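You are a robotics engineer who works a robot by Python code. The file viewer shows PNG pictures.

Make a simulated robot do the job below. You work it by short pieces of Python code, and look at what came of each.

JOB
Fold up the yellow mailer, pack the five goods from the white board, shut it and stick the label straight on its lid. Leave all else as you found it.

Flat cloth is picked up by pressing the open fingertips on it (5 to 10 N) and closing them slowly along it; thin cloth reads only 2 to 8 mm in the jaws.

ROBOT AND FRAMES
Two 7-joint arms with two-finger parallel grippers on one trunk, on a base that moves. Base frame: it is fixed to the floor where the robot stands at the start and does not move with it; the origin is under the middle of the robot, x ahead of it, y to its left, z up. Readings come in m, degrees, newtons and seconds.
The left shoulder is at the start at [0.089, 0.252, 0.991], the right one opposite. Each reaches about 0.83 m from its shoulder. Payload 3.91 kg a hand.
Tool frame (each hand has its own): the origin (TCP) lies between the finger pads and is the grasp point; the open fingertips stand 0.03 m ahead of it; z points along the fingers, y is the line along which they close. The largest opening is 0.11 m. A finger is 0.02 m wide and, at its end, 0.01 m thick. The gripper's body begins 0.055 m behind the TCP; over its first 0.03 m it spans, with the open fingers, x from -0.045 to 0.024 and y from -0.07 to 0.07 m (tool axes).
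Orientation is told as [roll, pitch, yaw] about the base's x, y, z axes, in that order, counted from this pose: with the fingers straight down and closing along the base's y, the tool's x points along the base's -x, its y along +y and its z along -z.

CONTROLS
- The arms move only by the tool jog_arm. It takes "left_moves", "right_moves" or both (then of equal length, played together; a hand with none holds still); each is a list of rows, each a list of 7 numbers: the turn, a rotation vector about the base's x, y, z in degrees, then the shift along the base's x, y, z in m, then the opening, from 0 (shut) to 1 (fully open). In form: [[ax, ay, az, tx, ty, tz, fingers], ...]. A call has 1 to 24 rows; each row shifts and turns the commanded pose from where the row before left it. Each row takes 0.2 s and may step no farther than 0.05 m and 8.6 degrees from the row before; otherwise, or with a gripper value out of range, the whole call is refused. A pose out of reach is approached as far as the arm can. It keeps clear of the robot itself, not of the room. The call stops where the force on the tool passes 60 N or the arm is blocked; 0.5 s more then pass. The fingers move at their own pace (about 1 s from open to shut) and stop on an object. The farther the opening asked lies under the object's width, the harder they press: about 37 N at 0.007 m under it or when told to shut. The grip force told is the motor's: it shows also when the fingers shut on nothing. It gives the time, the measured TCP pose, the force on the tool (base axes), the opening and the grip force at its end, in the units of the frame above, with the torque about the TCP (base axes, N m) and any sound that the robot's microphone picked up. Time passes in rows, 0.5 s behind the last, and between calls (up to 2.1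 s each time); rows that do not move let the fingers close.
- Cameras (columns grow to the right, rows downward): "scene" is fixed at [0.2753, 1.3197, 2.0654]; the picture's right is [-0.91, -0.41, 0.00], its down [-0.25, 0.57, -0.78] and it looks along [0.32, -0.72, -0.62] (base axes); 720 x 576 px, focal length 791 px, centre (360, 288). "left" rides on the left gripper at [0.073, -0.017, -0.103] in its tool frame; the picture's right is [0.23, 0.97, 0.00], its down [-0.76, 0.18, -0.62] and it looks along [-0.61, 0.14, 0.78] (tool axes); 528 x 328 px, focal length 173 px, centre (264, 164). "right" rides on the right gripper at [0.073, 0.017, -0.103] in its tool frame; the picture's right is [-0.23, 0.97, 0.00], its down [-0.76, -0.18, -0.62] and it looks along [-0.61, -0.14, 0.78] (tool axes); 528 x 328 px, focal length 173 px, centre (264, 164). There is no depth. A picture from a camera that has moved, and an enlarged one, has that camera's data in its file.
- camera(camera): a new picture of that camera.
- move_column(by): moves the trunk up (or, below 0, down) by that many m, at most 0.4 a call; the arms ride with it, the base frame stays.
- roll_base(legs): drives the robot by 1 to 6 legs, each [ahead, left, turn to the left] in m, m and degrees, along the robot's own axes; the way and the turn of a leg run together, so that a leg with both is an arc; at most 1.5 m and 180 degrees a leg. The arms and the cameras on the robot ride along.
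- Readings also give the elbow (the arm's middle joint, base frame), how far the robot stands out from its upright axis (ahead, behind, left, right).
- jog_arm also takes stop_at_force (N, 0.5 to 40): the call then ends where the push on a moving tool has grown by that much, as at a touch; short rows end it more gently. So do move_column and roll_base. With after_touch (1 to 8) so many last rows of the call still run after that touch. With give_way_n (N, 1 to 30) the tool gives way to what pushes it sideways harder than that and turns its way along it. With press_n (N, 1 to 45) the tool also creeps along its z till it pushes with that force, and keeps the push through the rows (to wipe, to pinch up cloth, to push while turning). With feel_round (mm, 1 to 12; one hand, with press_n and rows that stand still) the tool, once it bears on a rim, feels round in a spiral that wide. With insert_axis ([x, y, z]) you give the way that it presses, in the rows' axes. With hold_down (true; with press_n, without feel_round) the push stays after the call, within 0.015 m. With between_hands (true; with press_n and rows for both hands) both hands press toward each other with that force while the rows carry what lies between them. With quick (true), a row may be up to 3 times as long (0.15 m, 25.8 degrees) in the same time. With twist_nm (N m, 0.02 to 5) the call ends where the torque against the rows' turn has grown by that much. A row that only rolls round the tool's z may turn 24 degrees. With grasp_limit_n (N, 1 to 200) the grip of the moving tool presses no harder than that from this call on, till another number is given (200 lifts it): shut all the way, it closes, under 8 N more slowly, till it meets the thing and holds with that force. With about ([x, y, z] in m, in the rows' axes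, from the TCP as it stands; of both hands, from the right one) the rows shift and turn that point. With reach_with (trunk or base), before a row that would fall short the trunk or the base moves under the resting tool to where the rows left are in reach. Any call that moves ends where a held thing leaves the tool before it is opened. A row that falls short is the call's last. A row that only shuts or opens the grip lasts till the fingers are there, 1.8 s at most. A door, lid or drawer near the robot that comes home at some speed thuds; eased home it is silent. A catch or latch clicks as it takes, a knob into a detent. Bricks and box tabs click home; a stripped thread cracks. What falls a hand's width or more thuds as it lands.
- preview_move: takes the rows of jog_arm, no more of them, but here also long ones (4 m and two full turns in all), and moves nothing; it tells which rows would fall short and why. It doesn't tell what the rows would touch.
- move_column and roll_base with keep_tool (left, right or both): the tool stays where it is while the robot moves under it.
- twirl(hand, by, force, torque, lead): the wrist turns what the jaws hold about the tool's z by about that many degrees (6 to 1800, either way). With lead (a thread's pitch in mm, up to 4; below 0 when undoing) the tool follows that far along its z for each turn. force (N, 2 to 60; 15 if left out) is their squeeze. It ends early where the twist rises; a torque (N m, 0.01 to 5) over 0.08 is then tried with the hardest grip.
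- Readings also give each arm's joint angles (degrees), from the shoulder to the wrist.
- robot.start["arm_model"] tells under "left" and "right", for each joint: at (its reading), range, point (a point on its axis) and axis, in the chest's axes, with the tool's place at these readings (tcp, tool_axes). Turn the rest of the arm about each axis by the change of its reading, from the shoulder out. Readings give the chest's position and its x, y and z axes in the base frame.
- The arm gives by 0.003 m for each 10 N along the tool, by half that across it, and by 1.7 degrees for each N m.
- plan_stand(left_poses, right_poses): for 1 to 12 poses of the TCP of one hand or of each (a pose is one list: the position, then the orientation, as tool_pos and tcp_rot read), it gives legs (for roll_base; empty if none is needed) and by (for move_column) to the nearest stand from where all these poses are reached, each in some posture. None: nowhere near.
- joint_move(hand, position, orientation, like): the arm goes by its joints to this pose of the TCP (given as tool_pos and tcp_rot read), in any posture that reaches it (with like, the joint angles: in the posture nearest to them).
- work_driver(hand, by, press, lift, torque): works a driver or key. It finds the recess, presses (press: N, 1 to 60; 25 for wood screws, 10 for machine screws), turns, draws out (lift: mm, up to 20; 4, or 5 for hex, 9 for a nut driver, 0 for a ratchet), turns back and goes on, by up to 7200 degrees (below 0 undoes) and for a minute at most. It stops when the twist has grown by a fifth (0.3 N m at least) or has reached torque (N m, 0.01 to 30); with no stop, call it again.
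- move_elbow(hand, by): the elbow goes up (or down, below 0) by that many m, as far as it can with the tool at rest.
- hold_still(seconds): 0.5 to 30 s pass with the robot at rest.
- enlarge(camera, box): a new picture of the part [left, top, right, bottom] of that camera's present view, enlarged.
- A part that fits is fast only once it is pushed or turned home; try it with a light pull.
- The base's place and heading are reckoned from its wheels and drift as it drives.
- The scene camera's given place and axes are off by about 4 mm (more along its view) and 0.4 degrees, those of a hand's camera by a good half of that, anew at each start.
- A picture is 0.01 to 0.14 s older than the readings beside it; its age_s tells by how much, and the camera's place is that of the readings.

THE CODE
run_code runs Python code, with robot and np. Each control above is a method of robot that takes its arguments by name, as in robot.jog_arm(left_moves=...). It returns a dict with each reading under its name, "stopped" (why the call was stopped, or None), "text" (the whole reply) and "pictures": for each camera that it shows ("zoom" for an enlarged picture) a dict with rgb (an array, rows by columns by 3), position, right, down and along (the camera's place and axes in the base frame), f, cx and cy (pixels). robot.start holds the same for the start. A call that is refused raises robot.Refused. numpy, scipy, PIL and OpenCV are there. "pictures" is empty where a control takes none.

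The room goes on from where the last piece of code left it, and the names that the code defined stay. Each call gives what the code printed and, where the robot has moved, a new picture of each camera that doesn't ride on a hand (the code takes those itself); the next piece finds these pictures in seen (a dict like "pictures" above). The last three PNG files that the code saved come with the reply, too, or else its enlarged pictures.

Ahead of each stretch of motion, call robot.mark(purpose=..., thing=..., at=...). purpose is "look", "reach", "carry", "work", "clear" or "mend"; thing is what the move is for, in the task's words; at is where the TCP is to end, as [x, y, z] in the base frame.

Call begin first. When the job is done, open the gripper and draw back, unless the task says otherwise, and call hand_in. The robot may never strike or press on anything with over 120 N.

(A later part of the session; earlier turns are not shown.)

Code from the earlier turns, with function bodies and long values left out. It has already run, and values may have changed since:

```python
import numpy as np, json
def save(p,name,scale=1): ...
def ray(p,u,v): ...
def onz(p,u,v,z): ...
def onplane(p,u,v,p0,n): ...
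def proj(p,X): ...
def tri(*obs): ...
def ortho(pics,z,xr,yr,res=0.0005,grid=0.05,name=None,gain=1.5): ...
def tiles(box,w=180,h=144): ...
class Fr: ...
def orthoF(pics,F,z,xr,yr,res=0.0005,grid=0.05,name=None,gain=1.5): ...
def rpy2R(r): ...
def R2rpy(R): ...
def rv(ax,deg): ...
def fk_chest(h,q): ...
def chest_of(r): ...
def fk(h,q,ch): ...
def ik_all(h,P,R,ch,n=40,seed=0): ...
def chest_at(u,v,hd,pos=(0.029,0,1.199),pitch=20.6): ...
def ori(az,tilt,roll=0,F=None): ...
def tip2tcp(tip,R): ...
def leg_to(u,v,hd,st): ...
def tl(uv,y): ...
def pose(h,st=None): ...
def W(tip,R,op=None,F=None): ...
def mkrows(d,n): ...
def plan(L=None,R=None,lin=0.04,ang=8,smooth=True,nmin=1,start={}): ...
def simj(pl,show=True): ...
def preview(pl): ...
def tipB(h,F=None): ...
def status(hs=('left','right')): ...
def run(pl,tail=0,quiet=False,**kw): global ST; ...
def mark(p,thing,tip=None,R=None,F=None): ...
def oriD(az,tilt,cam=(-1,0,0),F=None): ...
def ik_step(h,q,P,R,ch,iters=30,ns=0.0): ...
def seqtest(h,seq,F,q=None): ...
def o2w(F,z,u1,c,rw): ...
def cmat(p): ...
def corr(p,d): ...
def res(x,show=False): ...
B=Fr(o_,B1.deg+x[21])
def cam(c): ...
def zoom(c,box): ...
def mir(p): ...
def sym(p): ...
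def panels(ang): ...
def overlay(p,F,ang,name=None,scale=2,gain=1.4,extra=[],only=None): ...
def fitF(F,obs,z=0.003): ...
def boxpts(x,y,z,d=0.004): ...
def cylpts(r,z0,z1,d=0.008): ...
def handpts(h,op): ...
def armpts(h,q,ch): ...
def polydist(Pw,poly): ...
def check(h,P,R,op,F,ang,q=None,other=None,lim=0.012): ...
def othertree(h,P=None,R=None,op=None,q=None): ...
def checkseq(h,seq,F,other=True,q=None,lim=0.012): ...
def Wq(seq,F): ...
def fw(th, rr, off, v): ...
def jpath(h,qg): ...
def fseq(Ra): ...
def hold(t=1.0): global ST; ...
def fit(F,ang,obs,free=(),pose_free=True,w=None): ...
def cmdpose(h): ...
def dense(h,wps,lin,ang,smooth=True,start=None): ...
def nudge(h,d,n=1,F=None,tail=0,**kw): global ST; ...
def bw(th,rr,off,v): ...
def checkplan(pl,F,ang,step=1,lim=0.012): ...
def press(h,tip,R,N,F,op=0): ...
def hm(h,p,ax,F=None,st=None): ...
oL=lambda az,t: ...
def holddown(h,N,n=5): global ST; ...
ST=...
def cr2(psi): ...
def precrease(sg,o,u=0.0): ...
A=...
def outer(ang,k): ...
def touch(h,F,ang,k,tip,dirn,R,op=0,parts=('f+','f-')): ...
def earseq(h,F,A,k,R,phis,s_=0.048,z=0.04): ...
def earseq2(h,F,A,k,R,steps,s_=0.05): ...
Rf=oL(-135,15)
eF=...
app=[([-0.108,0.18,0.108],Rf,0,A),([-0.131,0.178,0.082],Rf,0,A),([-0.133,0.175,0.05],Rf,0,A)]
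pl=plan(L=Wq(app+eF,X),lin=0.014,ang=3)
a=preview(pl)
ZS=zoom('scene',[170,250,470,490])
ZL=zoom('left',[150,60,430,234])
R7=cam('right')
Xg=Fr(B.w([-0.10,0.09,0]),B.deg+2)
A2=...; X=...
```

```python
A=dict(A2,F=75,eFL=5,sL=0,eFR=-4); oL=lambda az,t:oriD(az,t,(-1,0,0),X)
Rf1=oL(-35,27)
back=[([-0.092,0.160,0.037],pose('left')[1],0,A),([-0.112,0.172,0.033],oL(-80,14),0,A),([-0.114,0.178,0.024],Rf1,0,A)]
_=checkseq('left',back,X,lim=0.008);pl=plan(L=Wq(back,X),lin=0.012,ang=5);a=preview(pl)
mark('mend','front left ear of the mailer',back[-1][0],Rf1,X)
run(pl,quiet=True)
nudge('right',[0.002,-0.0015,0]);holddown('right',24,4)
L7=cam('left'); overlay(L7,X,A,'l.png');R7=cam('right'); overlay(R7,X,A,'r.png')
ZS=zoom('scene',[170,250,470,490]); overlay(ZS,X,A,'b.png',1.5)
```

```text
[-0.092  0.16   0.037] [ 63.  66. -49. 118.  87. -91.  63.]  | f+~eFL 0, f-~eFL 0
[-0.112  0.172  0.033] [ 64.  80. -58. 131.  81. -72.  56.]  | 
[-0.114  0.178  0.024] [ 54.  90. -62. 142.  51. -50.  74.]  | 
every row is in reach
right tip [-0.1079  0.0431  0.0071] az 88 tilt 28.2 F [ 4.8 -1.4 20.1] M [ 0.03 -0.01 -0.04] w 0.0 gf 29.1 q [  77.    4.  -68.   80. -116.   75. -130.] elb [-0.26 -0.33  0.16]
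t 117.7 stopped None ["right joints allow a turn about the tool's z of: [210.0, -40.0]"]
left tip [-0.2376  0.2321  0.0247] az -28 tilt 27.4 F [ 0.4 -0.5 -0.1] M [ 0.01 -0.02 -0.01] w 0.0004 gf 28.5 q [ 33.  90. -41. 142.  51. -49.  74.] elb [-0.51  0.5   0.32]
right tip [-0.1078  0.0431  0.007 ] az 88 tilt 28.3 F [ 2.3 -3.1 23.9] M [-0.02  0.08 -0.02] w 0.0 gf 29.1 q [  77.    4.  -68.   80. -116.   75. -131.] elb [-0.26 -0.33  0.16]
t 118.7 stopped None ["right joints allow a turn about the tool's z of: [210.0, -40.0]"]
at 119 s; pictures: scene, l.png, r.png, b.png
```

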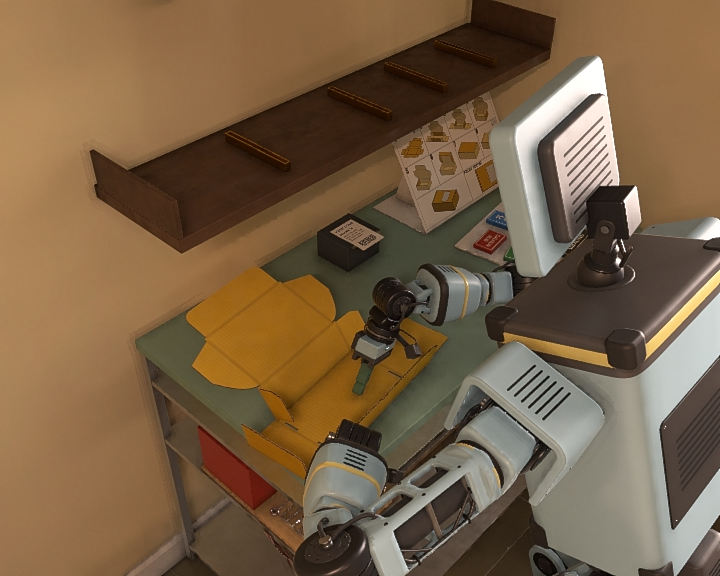

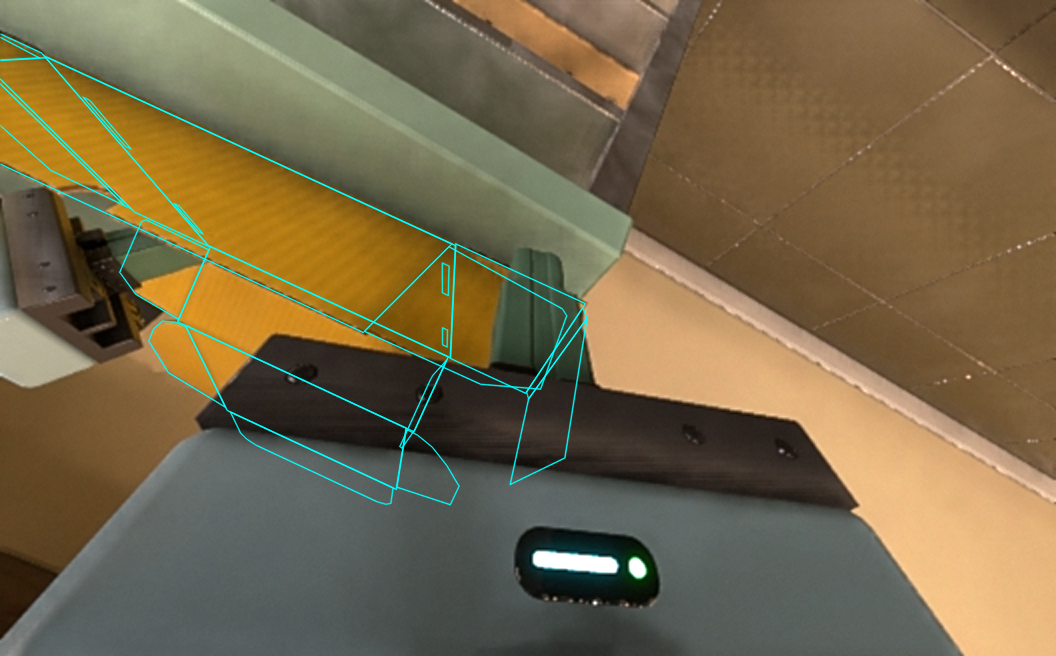

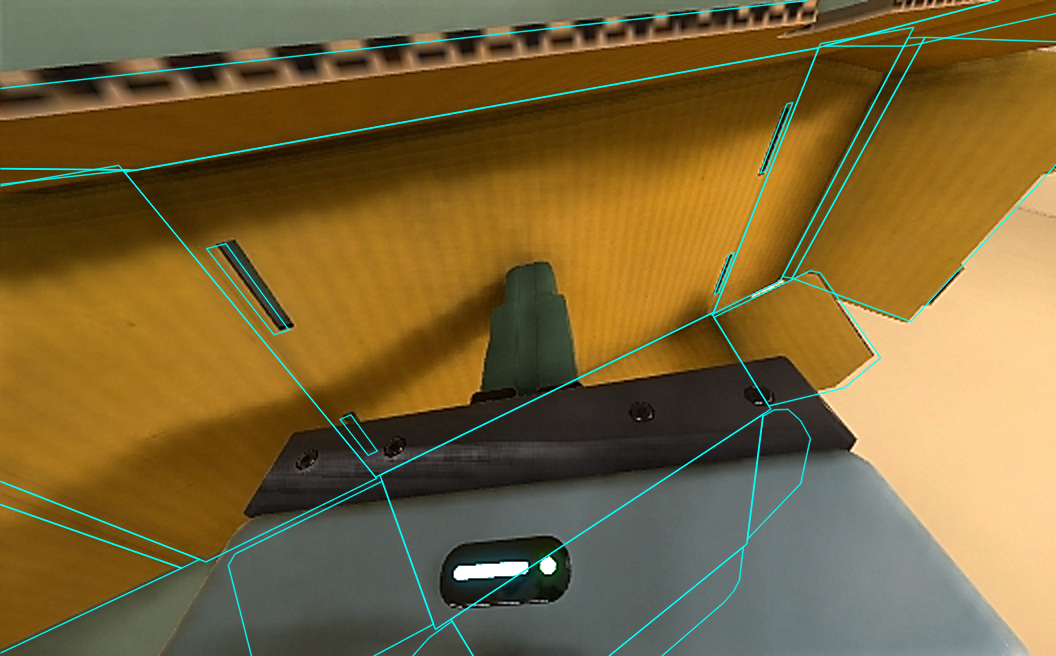

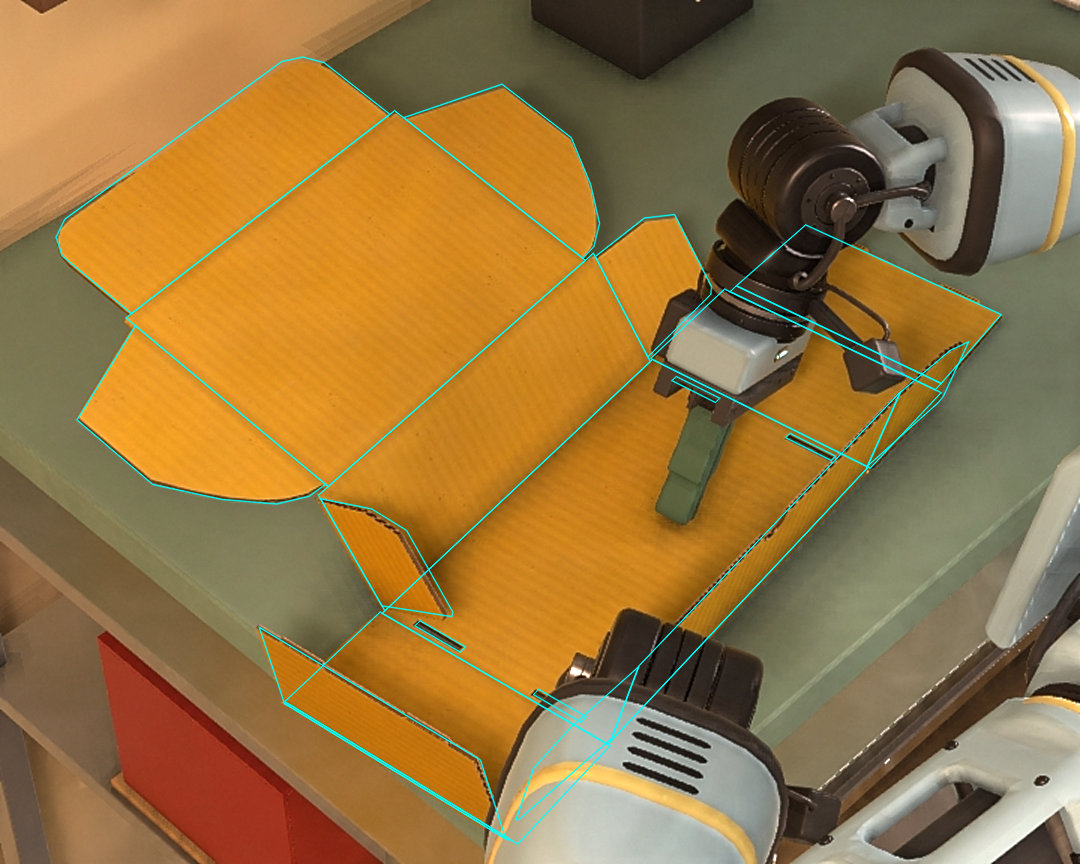

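```python
A.update(F=76,eFL=10,eBL=80)
def earseq3(h,F,A,k,steps,s_=0.056):
    return [earseq2(h,F,A,k,R,[(ph,th,hh)],s_)[0] for ph,th,hh,R in steps]
eF=earseq3('left',X,A,'eFL',[(10,77,0.02,oL(-33,27)),(28,80,0.018,oL(-33,26)),(46,80,0.016,oL(-36,23)),(64,80,0.015,oL(-45,17)),(82,80,0.015,oL(-70,11)),(100,80,0.015,oL(-95,10)),(120,80,0.015,oL(-110,10)),(138,80,0.015,oL(-115,10)),(155,80,0.015,oL(-115,10))])
_=checkseq('left',eF,X,lim=0.008);pl=plan(L=Wq(eF,X),lin=0.008,ang=3);a=preview(pl)
if 'every row' in a['text']:
    mark('work','front left ear of the mailer',eF[-1][0],eF[-1][1],X)
    run(plan(L=Wq(eF[:5],X),lin=0.008,ang=3),stop_at_force=6)
    L7=cam('left'); overlay(L7,X,eF[4][3],'l.png');R7=cam('right'); overlay(R7,X,eF[4][3],'r.png')
```

```text
[-0.089  0.183  0.025] [ 35.  87. -39. 138.  55. -53.  69.]  | f+~eFL 6, f-~eFL 3
[-0.071  0.183  0.025] [ 38.  82. -38. 134.  58. -57.  64.]  | f-~eFL 3
[-0.054  0.176  0.026] [ 43.  76. -38. 130.  63. -66.  59.]  | f-~eFL 3
[-0.039  0.165  0.027] [ 53.  69. -43. 123.  68. -76.  55.]  | f-~eFL 3
[-0.029  0.15   0.027] [ 66.  63. -53. 115.  75. -84.  54.]  | f-~eFL 3
[-0.025  0.131  0.027] [ 74.  59. -60. 111.  79. -86.  54.]  | f-~eFL 3
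[-0.026  0.111  0.026] [ 81.  56. -68. 109.  82. -86.  56.]  | f-~eFL 3
[-0.032  0.095  0.024] [ 85.  55. -75. 109.  83. -84.  59.]  | f-~eFL 3
[-0.044  0.081  0.022] [ 88.  55. -79. 112.  83. -81.  63.]  | f+~eFL 7, f-~eFL 3
every row is in reach
left tip [-0.1501  0.2153  0.0281] az -64 tilt 10.5 F [-0.2  1.   0.3] M [-0.02  0.02  0.01] w 0.0004 gf 28.1 q [ 58.  59. -42. 115.  72. -90.  52.] elb [-0.41  0.44  0.2 ]
right tip [-0.1078  0.0431  0.007 ] az 88 tilt 28.3 F [ 1.8 -3.4 23.3] M [0.   0.08 0.01] w 0.0 gf 28.3 q [  77.    4.  -68.   80. -116.   75. -131.] elb [-0.26 -0.33  0.16]
t 123.4 stopped None ["left joints allow a turn about the tool's z of: [220.0, -130.0]"]
at 123 s; pictures: scene, l.png, r.png
```

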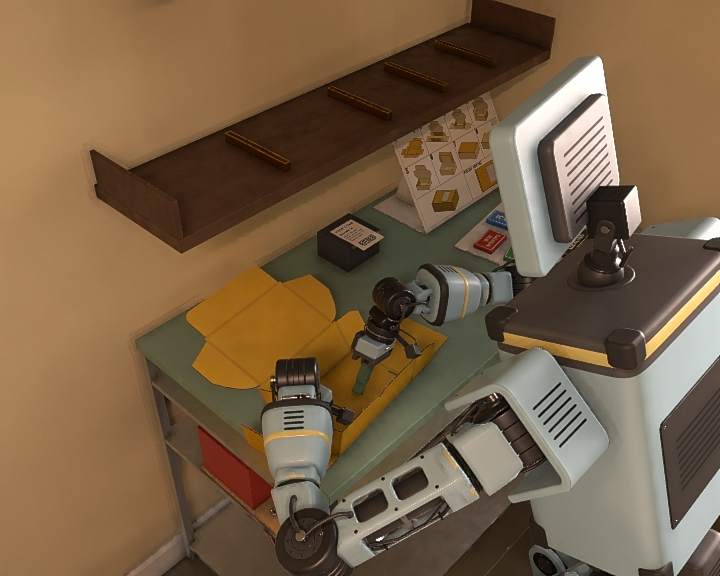

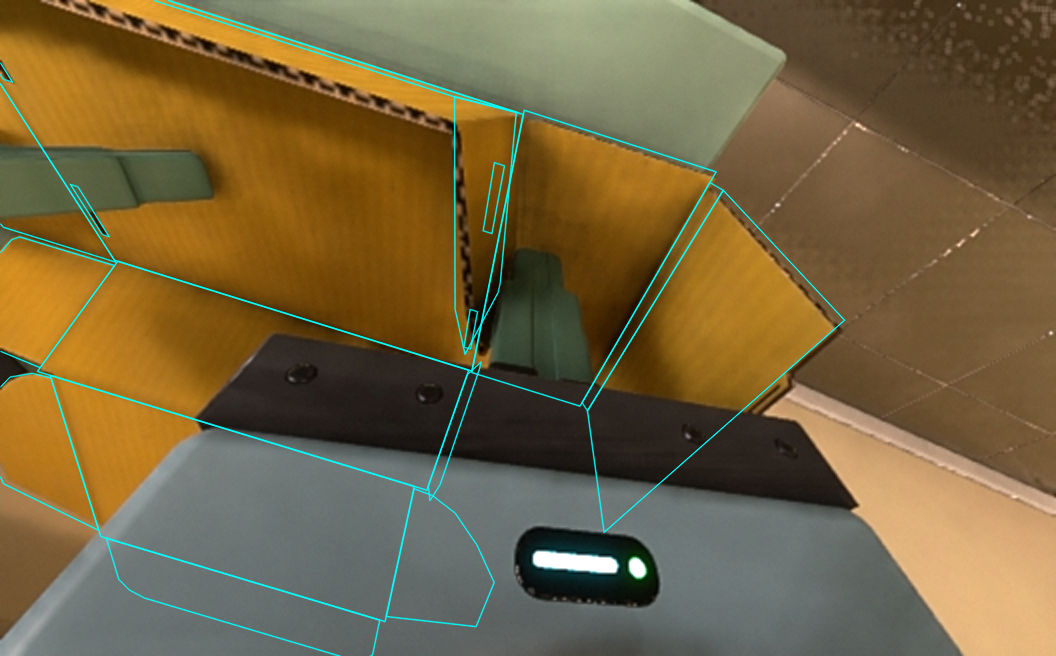

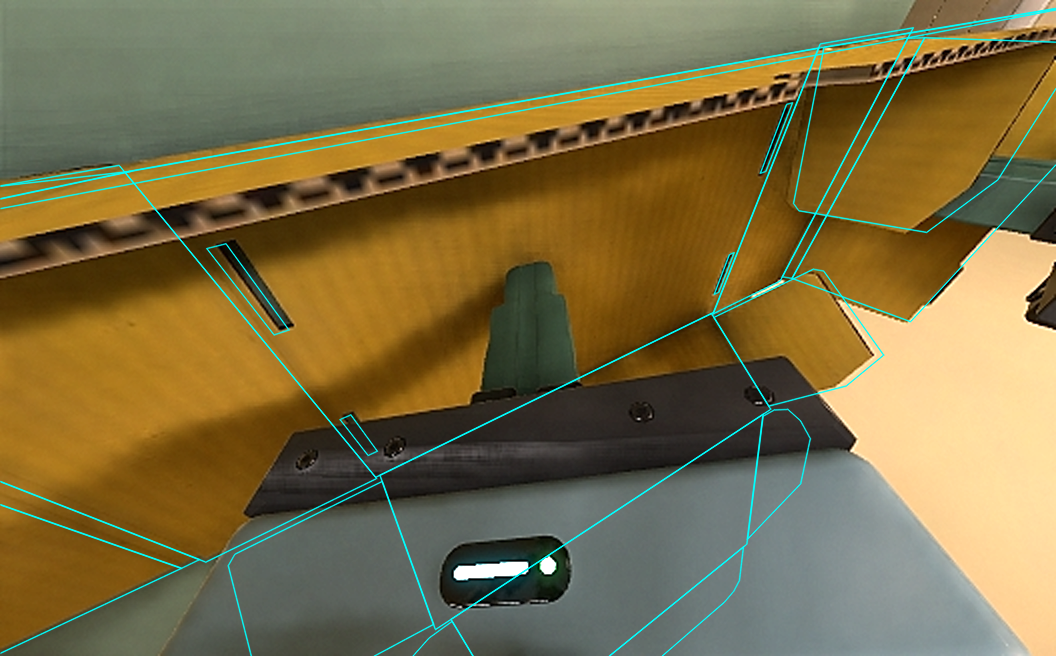

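```python
run(plan(L=Wq(eF[5:],X),lin=0.007,ang=3),stop_at_force=6,tail=1)
L7=cam('left'); overlay(L7,X,eF[-1][3],'l.png');R7=cam('right'); overlay(R7,X,eF[-1][3],'r.png')
```

```text
left tip [-0.157   0.1475  0.0222] az -104 tilt 9.9 F [ 0.4  0.9 -0.2] M [ 0.03 -0.02  0.  ] w 0.0004 gf 28.5 q [ 64.  47. -47. 112.  72. -99.  59.] elb [-0.36  0.4   0.17]
right tip [-0.1078  0.0432  0.007 ] az 88 tilt 28.3 F [ 1.5 -3.9 22.6] M [0.   0.11 0.02] w 0.0 gf 29.4 q [  77.    4.  -68.   80. -116.   75. -131.] elb [-0.26 -0.33  0.16]
t 126.8 stopped None ["left joints allow a turn about the tool's z of: [230.0, -120.0]"]
at 127 s; pictures: scene, l.png, r.png
```

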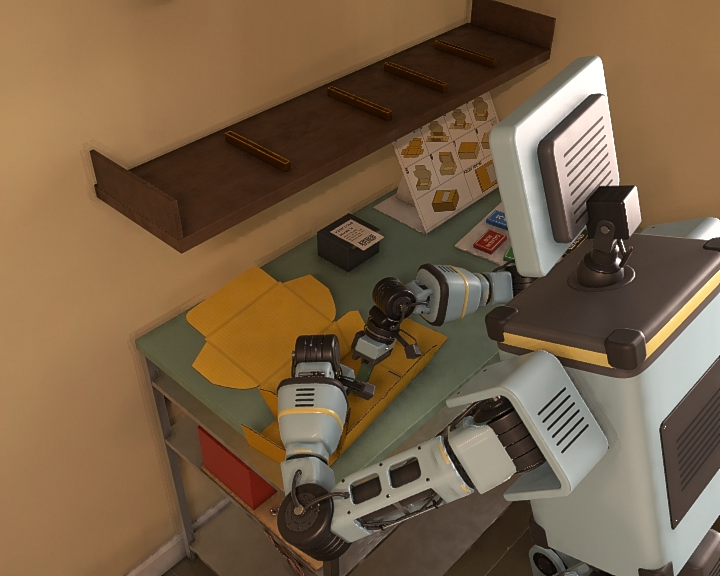

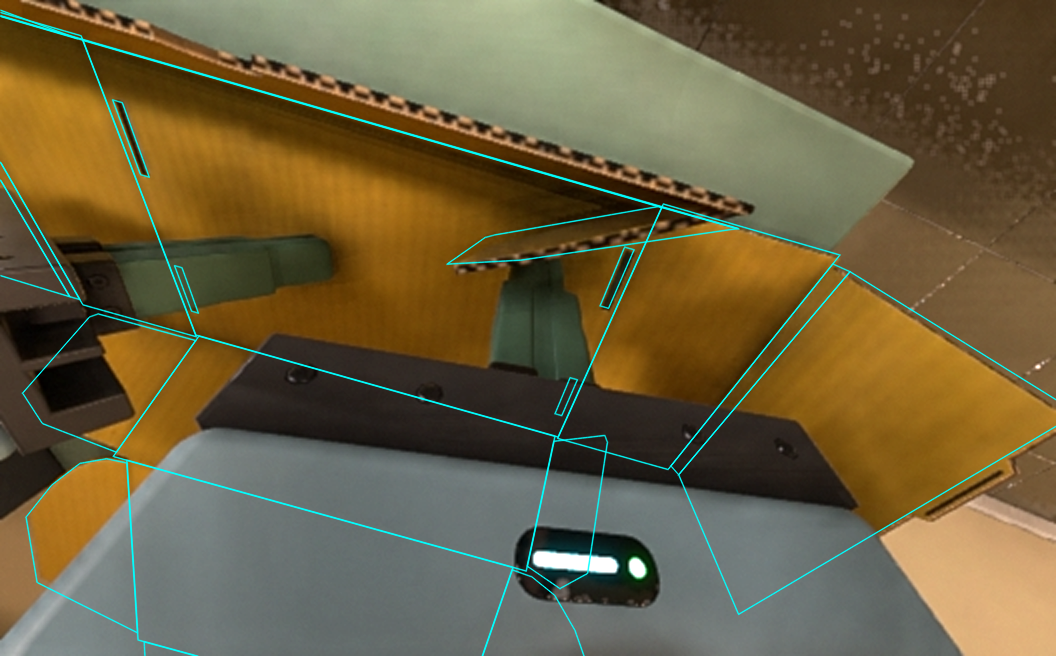

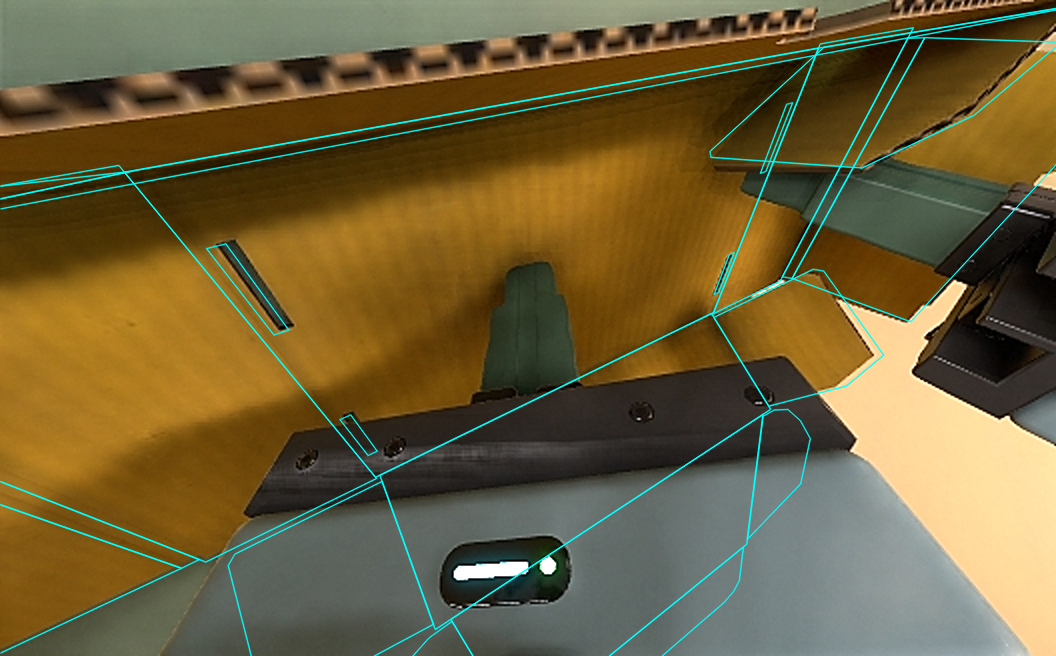

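```python
Rl=oL(-110,10)
rel=[([-0.051,0.079,0.020],Rl,0,A),([-0.034,0.096,0.025],Rl,0,A),([-0.025,0.118,0.028],Rl,0,A),([-0.023,0.145,0.03],oL(-100,8),0,A),([-0.022,0.168,0.028],oL(-90,6),0,A)]
run(plan(L=Wq(rel[:1],X),lin=0.004),quiet=True,stop_at_force=6);print(ST['stopped'],ST['left_contact_force'])
mark('clear','front left ear of the mailer',rel[-1][0],rel[-1][1],X)
run(plan(L=Wq(rel[1:],X),lin=0.014,ang=3),quiet=True);print(ST['stopped'],ST['left_contact_force'])
R7=cam('right'); overlay(R7,X,dict(A,eFL=82),'a.png')
d=B.R@np.array([-0.04,0.018,0])/8
robot.mark(purpose='carry',thing='yellow mailer',at=[float(v) for v in pose('right')[0]+8*d])
row=[0,0,0]+[float(v) for v in d]+[0]
ST=robot.jog_arm(left_moves=[row]*8,right_moves=[row]*8);status()
Xg=Fr(X.o+8*d,X.deg)
L7=cam('left'); overlay(L7,Xg,dict(A,eFL=82),'l.png');R7=cam('right'); overlay(R7,Xg,dict(A,eFL=82),'r.png')
ZS=zoom('scene',[170,260,470,500]); overlay(ZS,Xg,dict(A,eFL=82),'b.png',1.5)
```

```text
None [0.4, 0.8, 0.6]
None [1.3, -0.2, 0.4]
left tip [-0.1846  0.2509  0.0281] az -83 tilt 6.2 F [ 0.2  0.6 -0.1] M [-0.01 -0.01  0.  ] w 0.0004 gf 28.0 q [ 55.  66. -40. 118.  75. -92.  50.] elb [-0.43  0.46  0.22]
right tip [-0.1457  0.0584  0.0053] az 87 tilt 28.2 F [ 5.7 -6.1 25. ] M [-0.07 -0.05  0.03] w 0.0 gf 28.6 q [  75.    3.  -70.   87. -120.   75. -124.] elb [-0.27 -0.33  0.15]
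t 131.5 stopped None ["left joints allow a turn about the tool's z of: [220.0, -130.0]", "right joints allow a turn about the tool's z of: [180.0, -50.0]"]
at 131 s; pictures: scene, l.png, r.png, b.png
```

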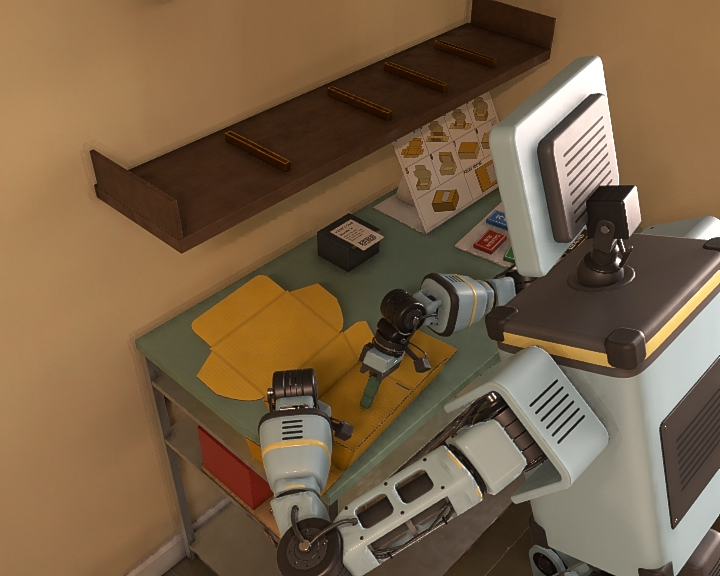

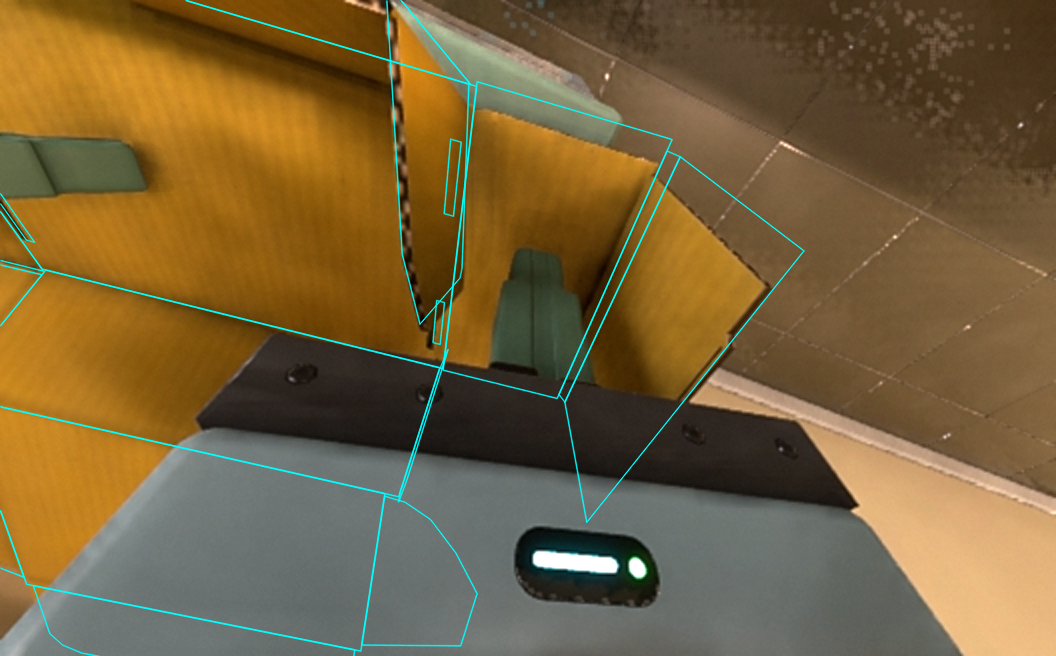

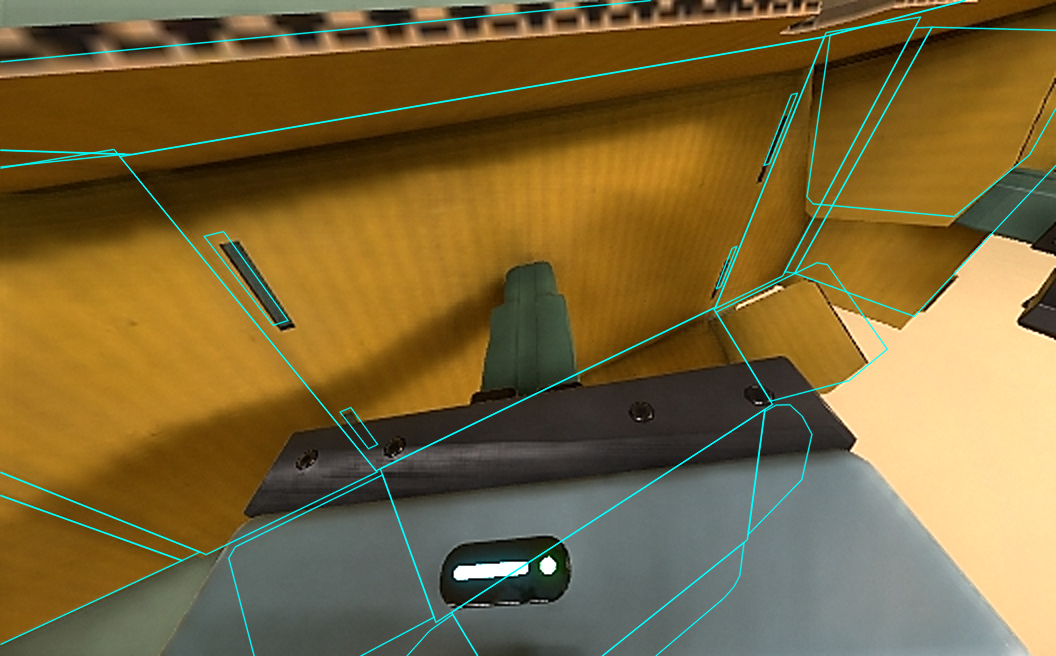

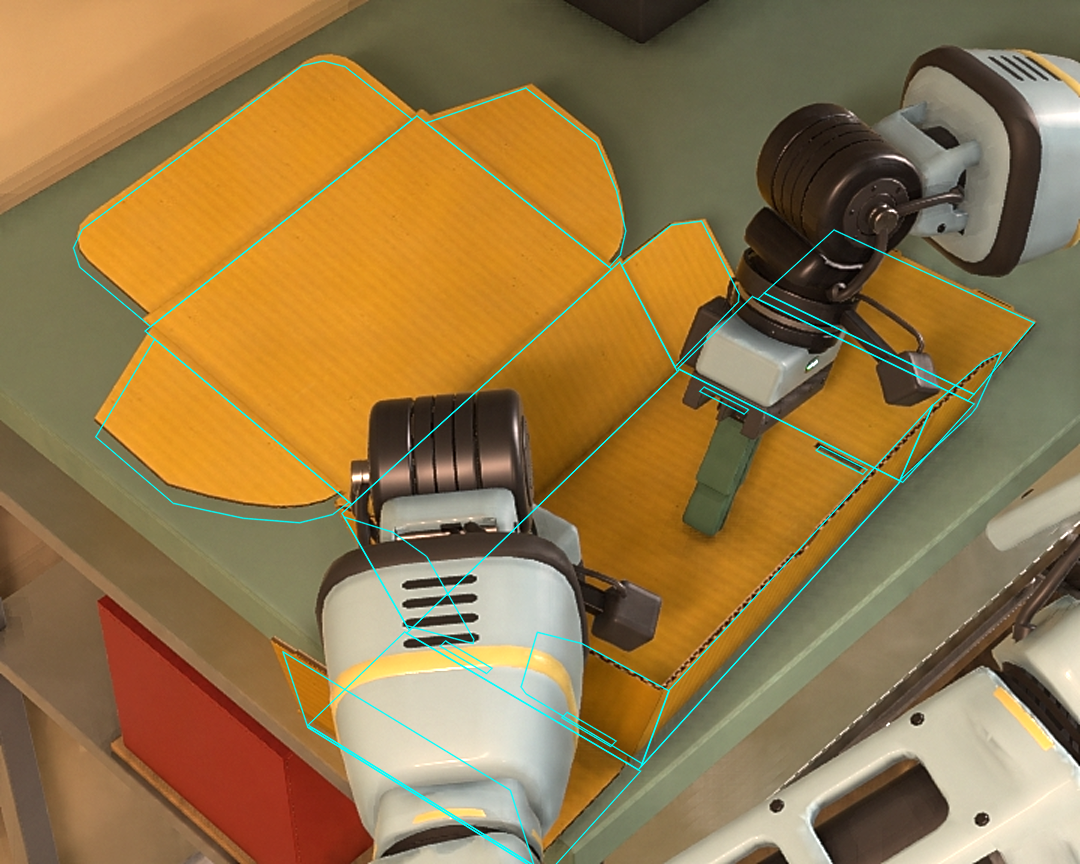

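```python
X,A=fit(Xg,dict(A,eFL=82),[('lid',1,ZS,(144/1.5,323/1.5)),('lid',2,ZS,(422/1.5,110/1.5)),('eBR',3,ZS,(705/1.5,219/1.5)),('iR',3,ZS,(1032/1.5,321/1.5)),('F',0,ZS,(664/1.5,689/1.5)),('iL',2,ZS,(274/1.5,640/1.5)),('Bk',1,ZS,(339/1.5,495/1.5)),
 ('bot',(-0.0425,-0.123),ZS,(841/1.5,458/1.5)),('bot',(-0.059,-0.123),R7,(231/2,243/2)),('bot',(-0.026,-0.123),R7,(289/2,328/2)),('bot',(-0.026,0.123),R7,(761/2,181/2)),('bot',(0.059,0.123),R7,(715/2,297/2)),('eBL',3,R7,(868/2,362/2)),('eBL',2,R7,(816/2,281/2)),('eFL',4,R7,(1015/2,167/2)),('eFL',3,R7,(950/2,226/2)),('iL',3,L7,(769/2,288/2)),('sL',3,L7,(657/2,162/2))],free=['Bk','lid','eBR','F','iL','eBL','eFL'])
oL=oR=lambda az,t:oriD(az,t,(-1,0,0),X)
print(tipB('left',X),'table edge at u=-0.02:',[X.l(B.w([u,0.268,0]))[:2] for u in (-0.247,-0.17,-0.09)])
eR=earseq3('right',X,A,'eBR',[(-3,62,0.04,oR(75,16)),(15,68,0.036,oR(75,16)),(35,72,0.03,oR(75,15)),(55,74,0.025,oR(75,13)),(75,74,0.02,oR(80,11)),(95,72,0.018,oR(80,10)),(115,70,0.017,oR(70,10)),(135,68,0.017,oR(60,10)),(155,67,0.017,oR(50,10))],0.058)
appR=[([-0.01,-0.035,0.03],oR(75,26),0,A),([0.02,-0.12,0.10],oR(75,20),0,A),([0.10,-0.19,0.105],oR(75,16),0,A),([0.137,-0.192,0.08],oR(75,16),0,A),([0.137,-0.186,0.048],oR(75,16),0,A)]
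_=checkseq('right',appR+eR,X,lim=0.008);pl=plan(R=Wq(appR+eR,X),lin=0.02,ang=4);a=preview(pl)
```

```text
pose [-0.1361  0.0887  6.3081] {'F': 74.8, 'Bk': 58.0, 'lid': -40.8, 'dL': 0.5, 'eBL': 84.7, 'eBR': -2.0, 'tL': 52, 'iL': 29.5, 'eFL': 79.1, 'eFR': -4, 'sL': 0} res mm [-0.4 -1.  -1.5  0.4 -0.1 -1.3  1.3  1.4 -2.9 -1.6  0.  -1.  -1.7  4.6 -2.1 -0.3 -3.6  0.4 -2.3  0.9 -0.4 -1.4 -1.6  0.3  2.6  1.3 -2.3 -1.5  3.2  2.5  0.3
  1.5  0.9 -0.8  2.4  1.2]
[-0.0303  0.1666  0.0281] table edge at u=-0.02: [array([-0.0905,  0.1904]), array([-0.0139,  0.182 ]), array([0.0656, 0.1732])]
[-0.01  -0.035  0.03 ] [  86.    6.  -80.   89. -113.   71. -105.]  | 
[ 0.02 -0.12  0.1 ] [ 105.   15.  -88.   92.  -93.   71. -110.]  | 
[ 0.1   -0.19   0.105] [ 108.   15.  -89.   72.  -86.   75. -129.]  | 
[ 0.137 -0.192  0.08 ] [ 105.    9.  -89.   58.  -86.   74. -138.]  | 
[ 0.137 -0.186  0.048] [ 102.    7.  -89.   56.  -88.   72. -139.]  | f+~eBR 7
[ 0.131 -0.181  0.037] [ 101.    8.  -89.   57.  -89.   71. -138.]  | f+~eBR 3, f-~eBR 5
[ 0.106 -0.189  0.042] [ 102.   13.  -90.   68.  -90.   71. -132.]  | f+~eBR 2
[ 0.078 -0.189  0.042] [ 102.   16.  -91.   77.  -92.   71. -126.]  | f+~eBR 3
[ 0.053 -0.178  0.04 ] [ 103.   16.  -93.   82.  -93.   72. -120.]  | f+~eBR 3
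[ 0.035 -0.159  0.038] [ 103.   13.  -94.   83.  -93.   73. -117.]  | f+~eBR 3
[ 0.028 -0.135  0.038] [ 104.   10.  -95.   82.  -93.   73. -114.]  | f+~eBR 3
[ 0.029 -0.115  0.037] [ 104.    7.  -96.   81.  -95.   73. -112.]  | f+~eBR 3
[ 0.036 -0.096  0.034] [ 104.    3.  -96.   77.  -96.   72. -111.]  | f+~eBR 3
[ 0.049 -0.08   0.028] [ 104.   -1.  -97.   72.  -97.   72. -112.]  | f+~eBR 3, f-~eBR 7
every row is in reach
at 131 s; pictures: scene
```

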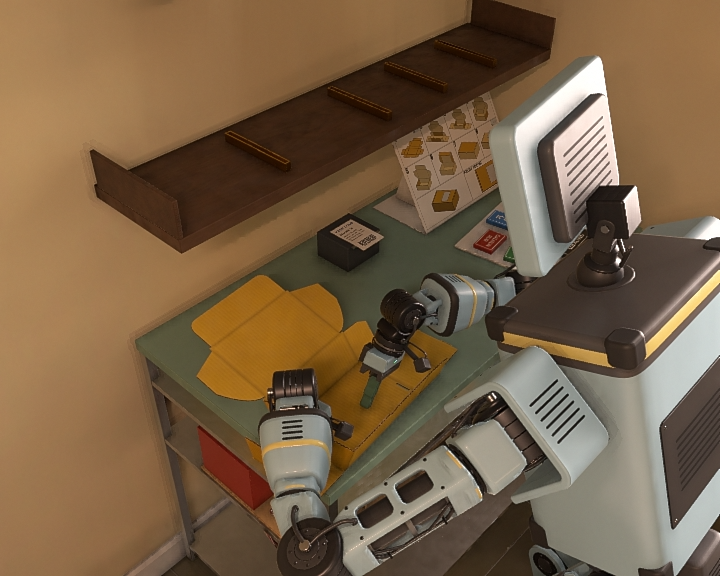

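```python
LH3=oL(-90,12)
appL=[([-0.005,0.165,0.058],oL(-90,6),0,A),([0.003,0.14,0.062],oL(-90,6),0,A),([0.003,0.10,0.06],oL(-90,8),0,A),([0.0,0.035,0.04],LH3,0,A),([0.0,0.03,0.012],LH3,0,A)]
pl=plan(L=Wq(appL,X),R=Wq(appR,X),lin=0.025,ang=6);checkplan(pl,X,A,lim=0.007);a=preview(pl)
```

```text
every row is in reach
at 131 s; pictures: scene
```

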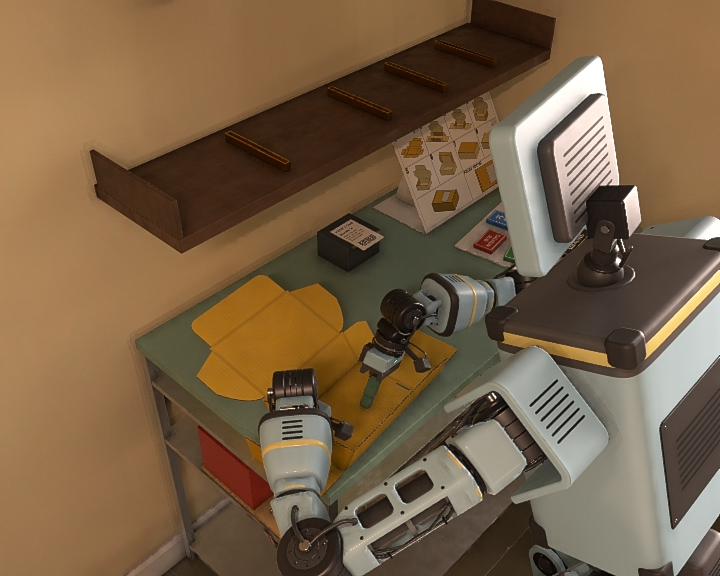

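```python
mark('reach','back right ear of the mailer',appR[-1][0],appR[-1][1],X)
run(pl,quiet=True);print(ST['stopped'],tipB('left',X),tipB('right',X))
holddown('left',22,5)
R7=cam('right'); overlay(R7,X,A,'r.png');L7=cam('left'); overlay(L7,X,A,'l.png')
print(tipB('left',X),tipB('right',X))
```

```text
None [0.0012 0.0331 0.0115] [ 0.1316 -0.1846  0.043 ]
left tip [-0.1404  0.1211  0.0045] az -82 tilt 12.2 F [-3.4  1.  22.5] M [ 0.06  0.15 -0.02] w 0.0004 gf 28.1 q [ 62.  44. -48. 111.  66. -94.  58.] elb [-0.36  0.38  0.16]
right tip [ 0.014  -0.0805  0.0423] az 85 tilt 15.7 F [0.6 1.  0. ] M [-0.02 -0.02 -0.01] w 0.0 gf 28.9 q [  89.    4.  -63.   56. -112.   86. -141.] elb [-0.23 -0.34  0.23]
t 136.0 stopped None ["left joints allow a turn about the tool's z of: [230.0, -130.0]"]
[-0.0006  0.0327  0.0045] [ 0.1306 -0.1846  0.0423]
at 136 s; pictures: scene, r.png, l.png
```

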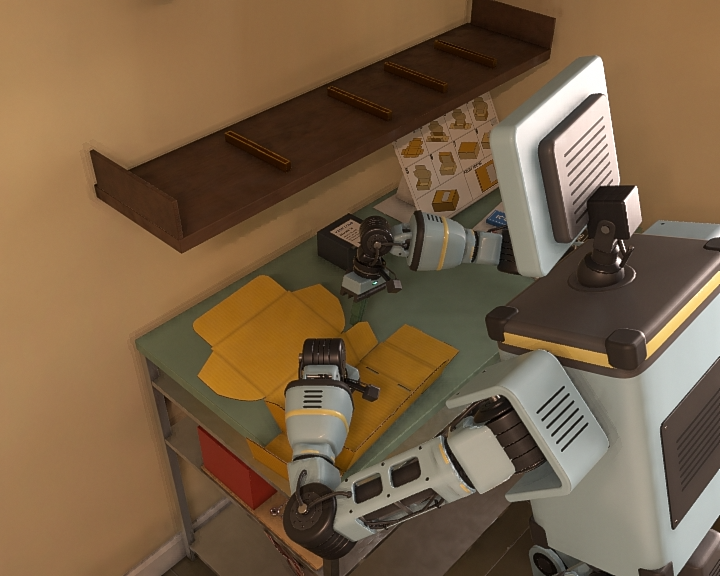

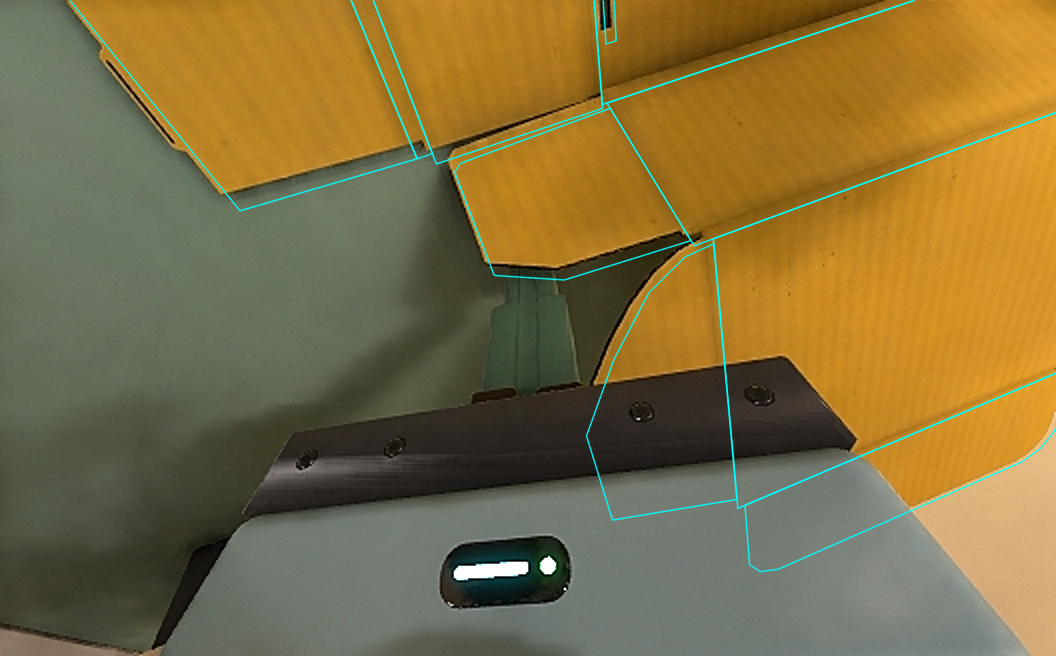

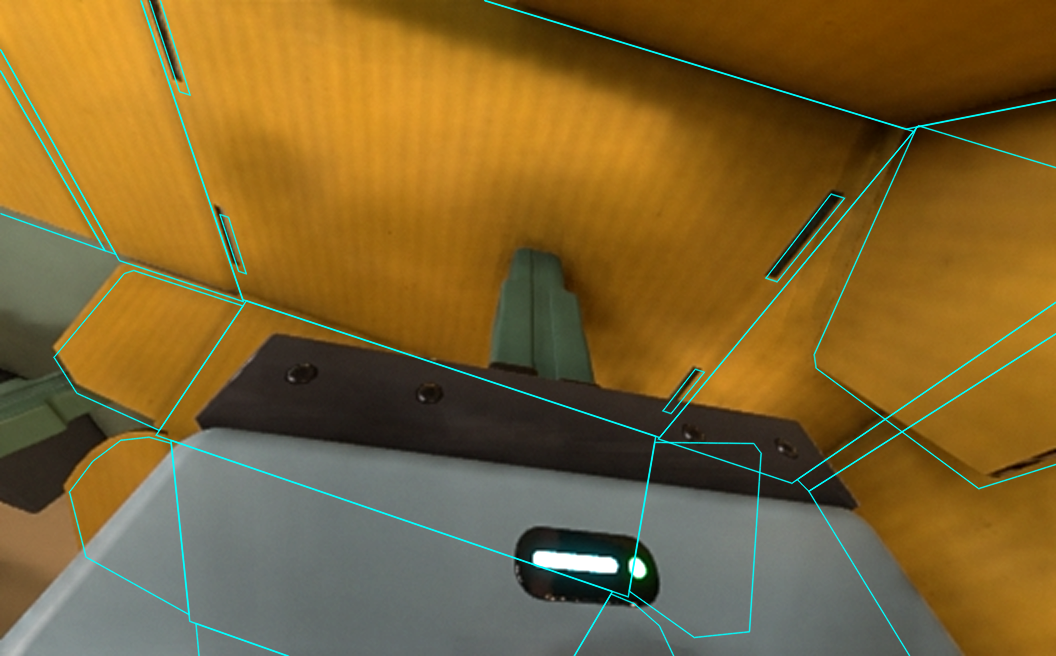

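```python
X,A=fit(X,A,[('iR',2,R7,(223/2,193/2)),('sR',2,R7,(427/2,149/2)),('eBR',3,R7,(486/2,262/2)),('Bk',2,R7,(683/2,233/2)),('bot',(0.059,-0.123),R7,(607/2,28/2)),
 ('bot',(-0.026,-0.123),L7,(180/2,81/2)),('bot',(0.026,-0.123),L7,(218/2,207/2)),('bot',(-0.059,0.123),L7,(836/2,193/2)),('bot',(-0.026,0.123),L7,(771/2,277/2)),('bot',(0.026,0.123),L7,(698/2,368/2))],free=['Bk','eBR'])
eR=earseq3('right',X,A,'eBR',[(-2,61,0.04,oR(75,16)),(15,68,0.036,oR(75,16)),(35,72,0.03,oR(75,15)),(55,74,0.025,oR(75,13)),(75,74,0.02,oR(80,11)),(95,72,0.018,oR(80,10)),(115,70,0.017,oR(70,10)),(135,68,0.017,oR(60,10)),(158,67,0.017,oR(50,10))],0.058)
mark('work','back right ear of the mailer',eR[-1][0],eR[-1][1],X)
run(plan(R=Wq(eR,X),lin=0.008,ang=3),stop_at_force=6,tail=1)
R7=cam('right'); overlay(R7,X,eR[-1][3],'r.png');L7=cam('left'); overlay(L7,X,eR[-1][3],'l.png')
```

```text
pose [-0.1387  0.0876  5.383 ] {'F': 74.8, 'Bk': 58.1, 'lid': -40.8, 'dL': 0.5, 'eBL': 84.7, 'eBR': -1.1, 'tL': 52, 'iL': 29.5, 'eFL': 79.1, 'eFR': -4, 'sL': 0} res mm [-1.2  1.  -0.4  0.9 -1.3  0.5  2.4  1.6 -0.4  0.6 -0.3 -1.1  0.6 -0.7  1.8  0.5  0.4  0.5  0.1  0.5]
["right joints allow a turn about the tool's z of: [310.0, -50.0]"]
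left tip [-0.1402  0.121   0.0045] az -81 tilt 12.2 F [-2.8  1.3 21.8] M [ 0.05  0.12 -0.02] w 0.0004 gf 28.1 q [ 62.  44. -48. 111.  66. -94.  58.] elb [-0.36  0.38  0.16]
right tip [-0.0795  0.0144  0.0281] az 55 tilt 9.9 F [-0.9  0.   0.9] M [ 0.   -0.03  0.  ] w 0.0 gf 28.9 q [  86.   -3.  -72.   72. -121.   90. -117.] elb [-0.24 -0.29  0.2 ]
t 146.2 stopped None ["right joints allow a turn about the tool's z of: [190.0, -60.0]"]
at 146 s; pictures: scene, r.png, l.png
```

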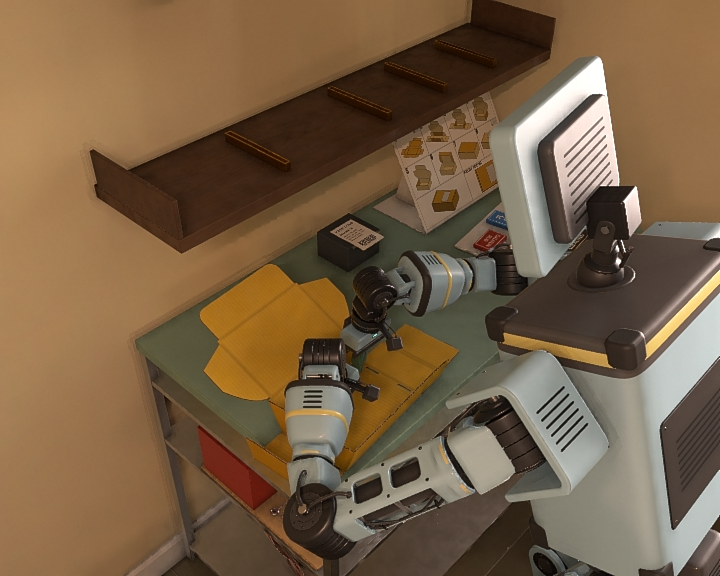

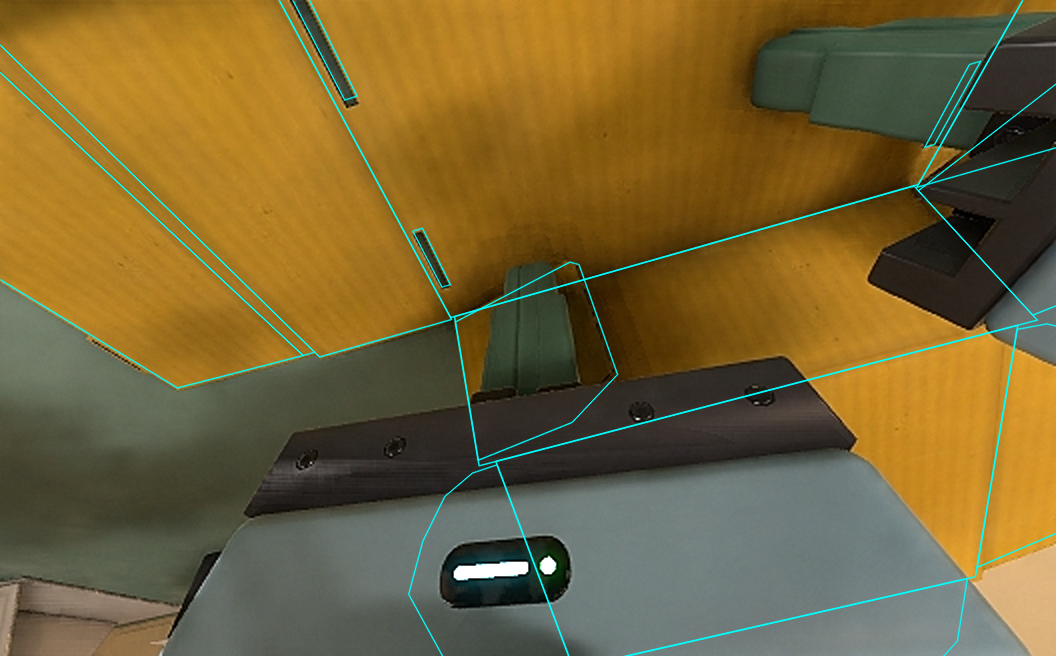

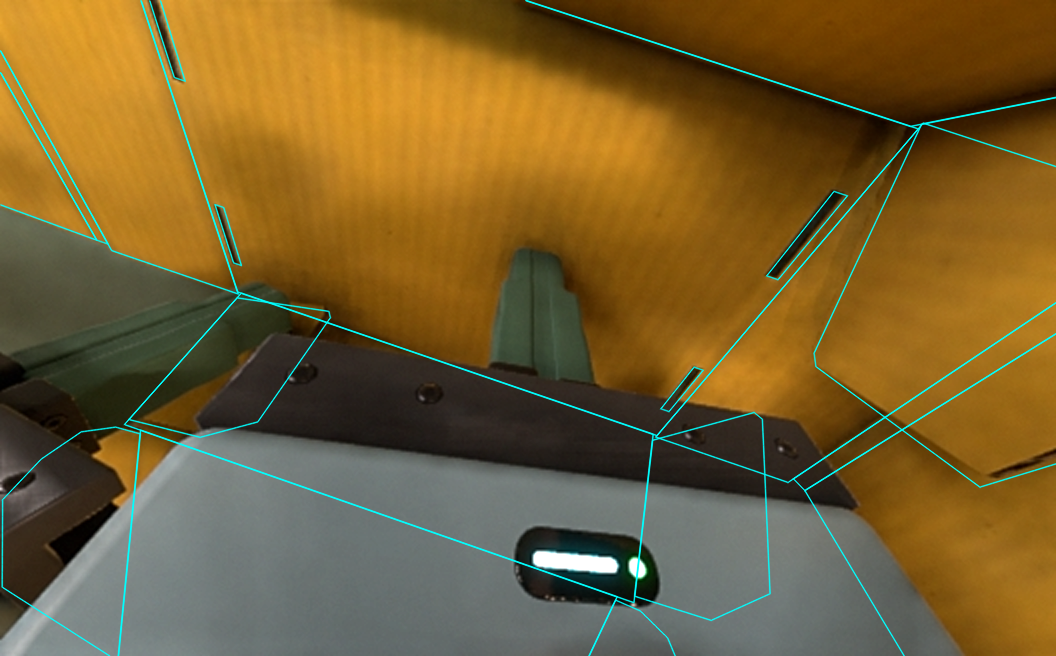

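```python
rel=[([0.036,-0.098,0.037],oR(60,10),0,A),([0.029,-0.12,0.044],oR(70,8),0,A),([0.029,-0.146,0.056],oR(80,6),0,A),([0.036,-0.162,0.085],oR(80,4),0,A),([0.042,-0.148,0.112],oR(90,1),0.1,A),([0.046,-0.131,0.112],oR(180,3),0.4,A)]
mark('reach','back right ear of the mailer',rel[-1][0],rel[-1][1],X)
run(plan(R=Wq(rel,X),lin=0.016,ang=3),tail=1)
A.update(eBR=82,Bk=62)
R7=cam('right'); overlay(R7,X,A,'r.png');L7=cam('left'); overlay(L7,X,A,'l.png')
ZS=zoom('scene',[170,240,470,480]); overlay(ZS,X,A,'b.png',1.5)
```

```text
left tip [-0.1402  0.121   0.0044] az -82 tilt 12.2 F [-3.4  1.3 21.9] M [ 0.04  0.12 -0.02] w 0.0004 gf 27.5 q [ 62.  44. -48. 111.  66. -94.  58.] elb [-0.36  0.38  0.16]
right tip [-0.0789 -0.0377  0.111 ] az -177 tilt 2.8 F [-0.1  0.3  0.4] M [0.01 0.01 0.01] w 0.0438 gf 0.1 q [ 100.   -1.  -74.   69. -104.  102. -118.] elb [-0.22 -0.3   0.28]
t 149.3 stopped None ["right joints allow a turn about the tool's z of: [290.0, -50.0]"]
at 149 s; pictures: scene, r.png, l.png, b.png
```

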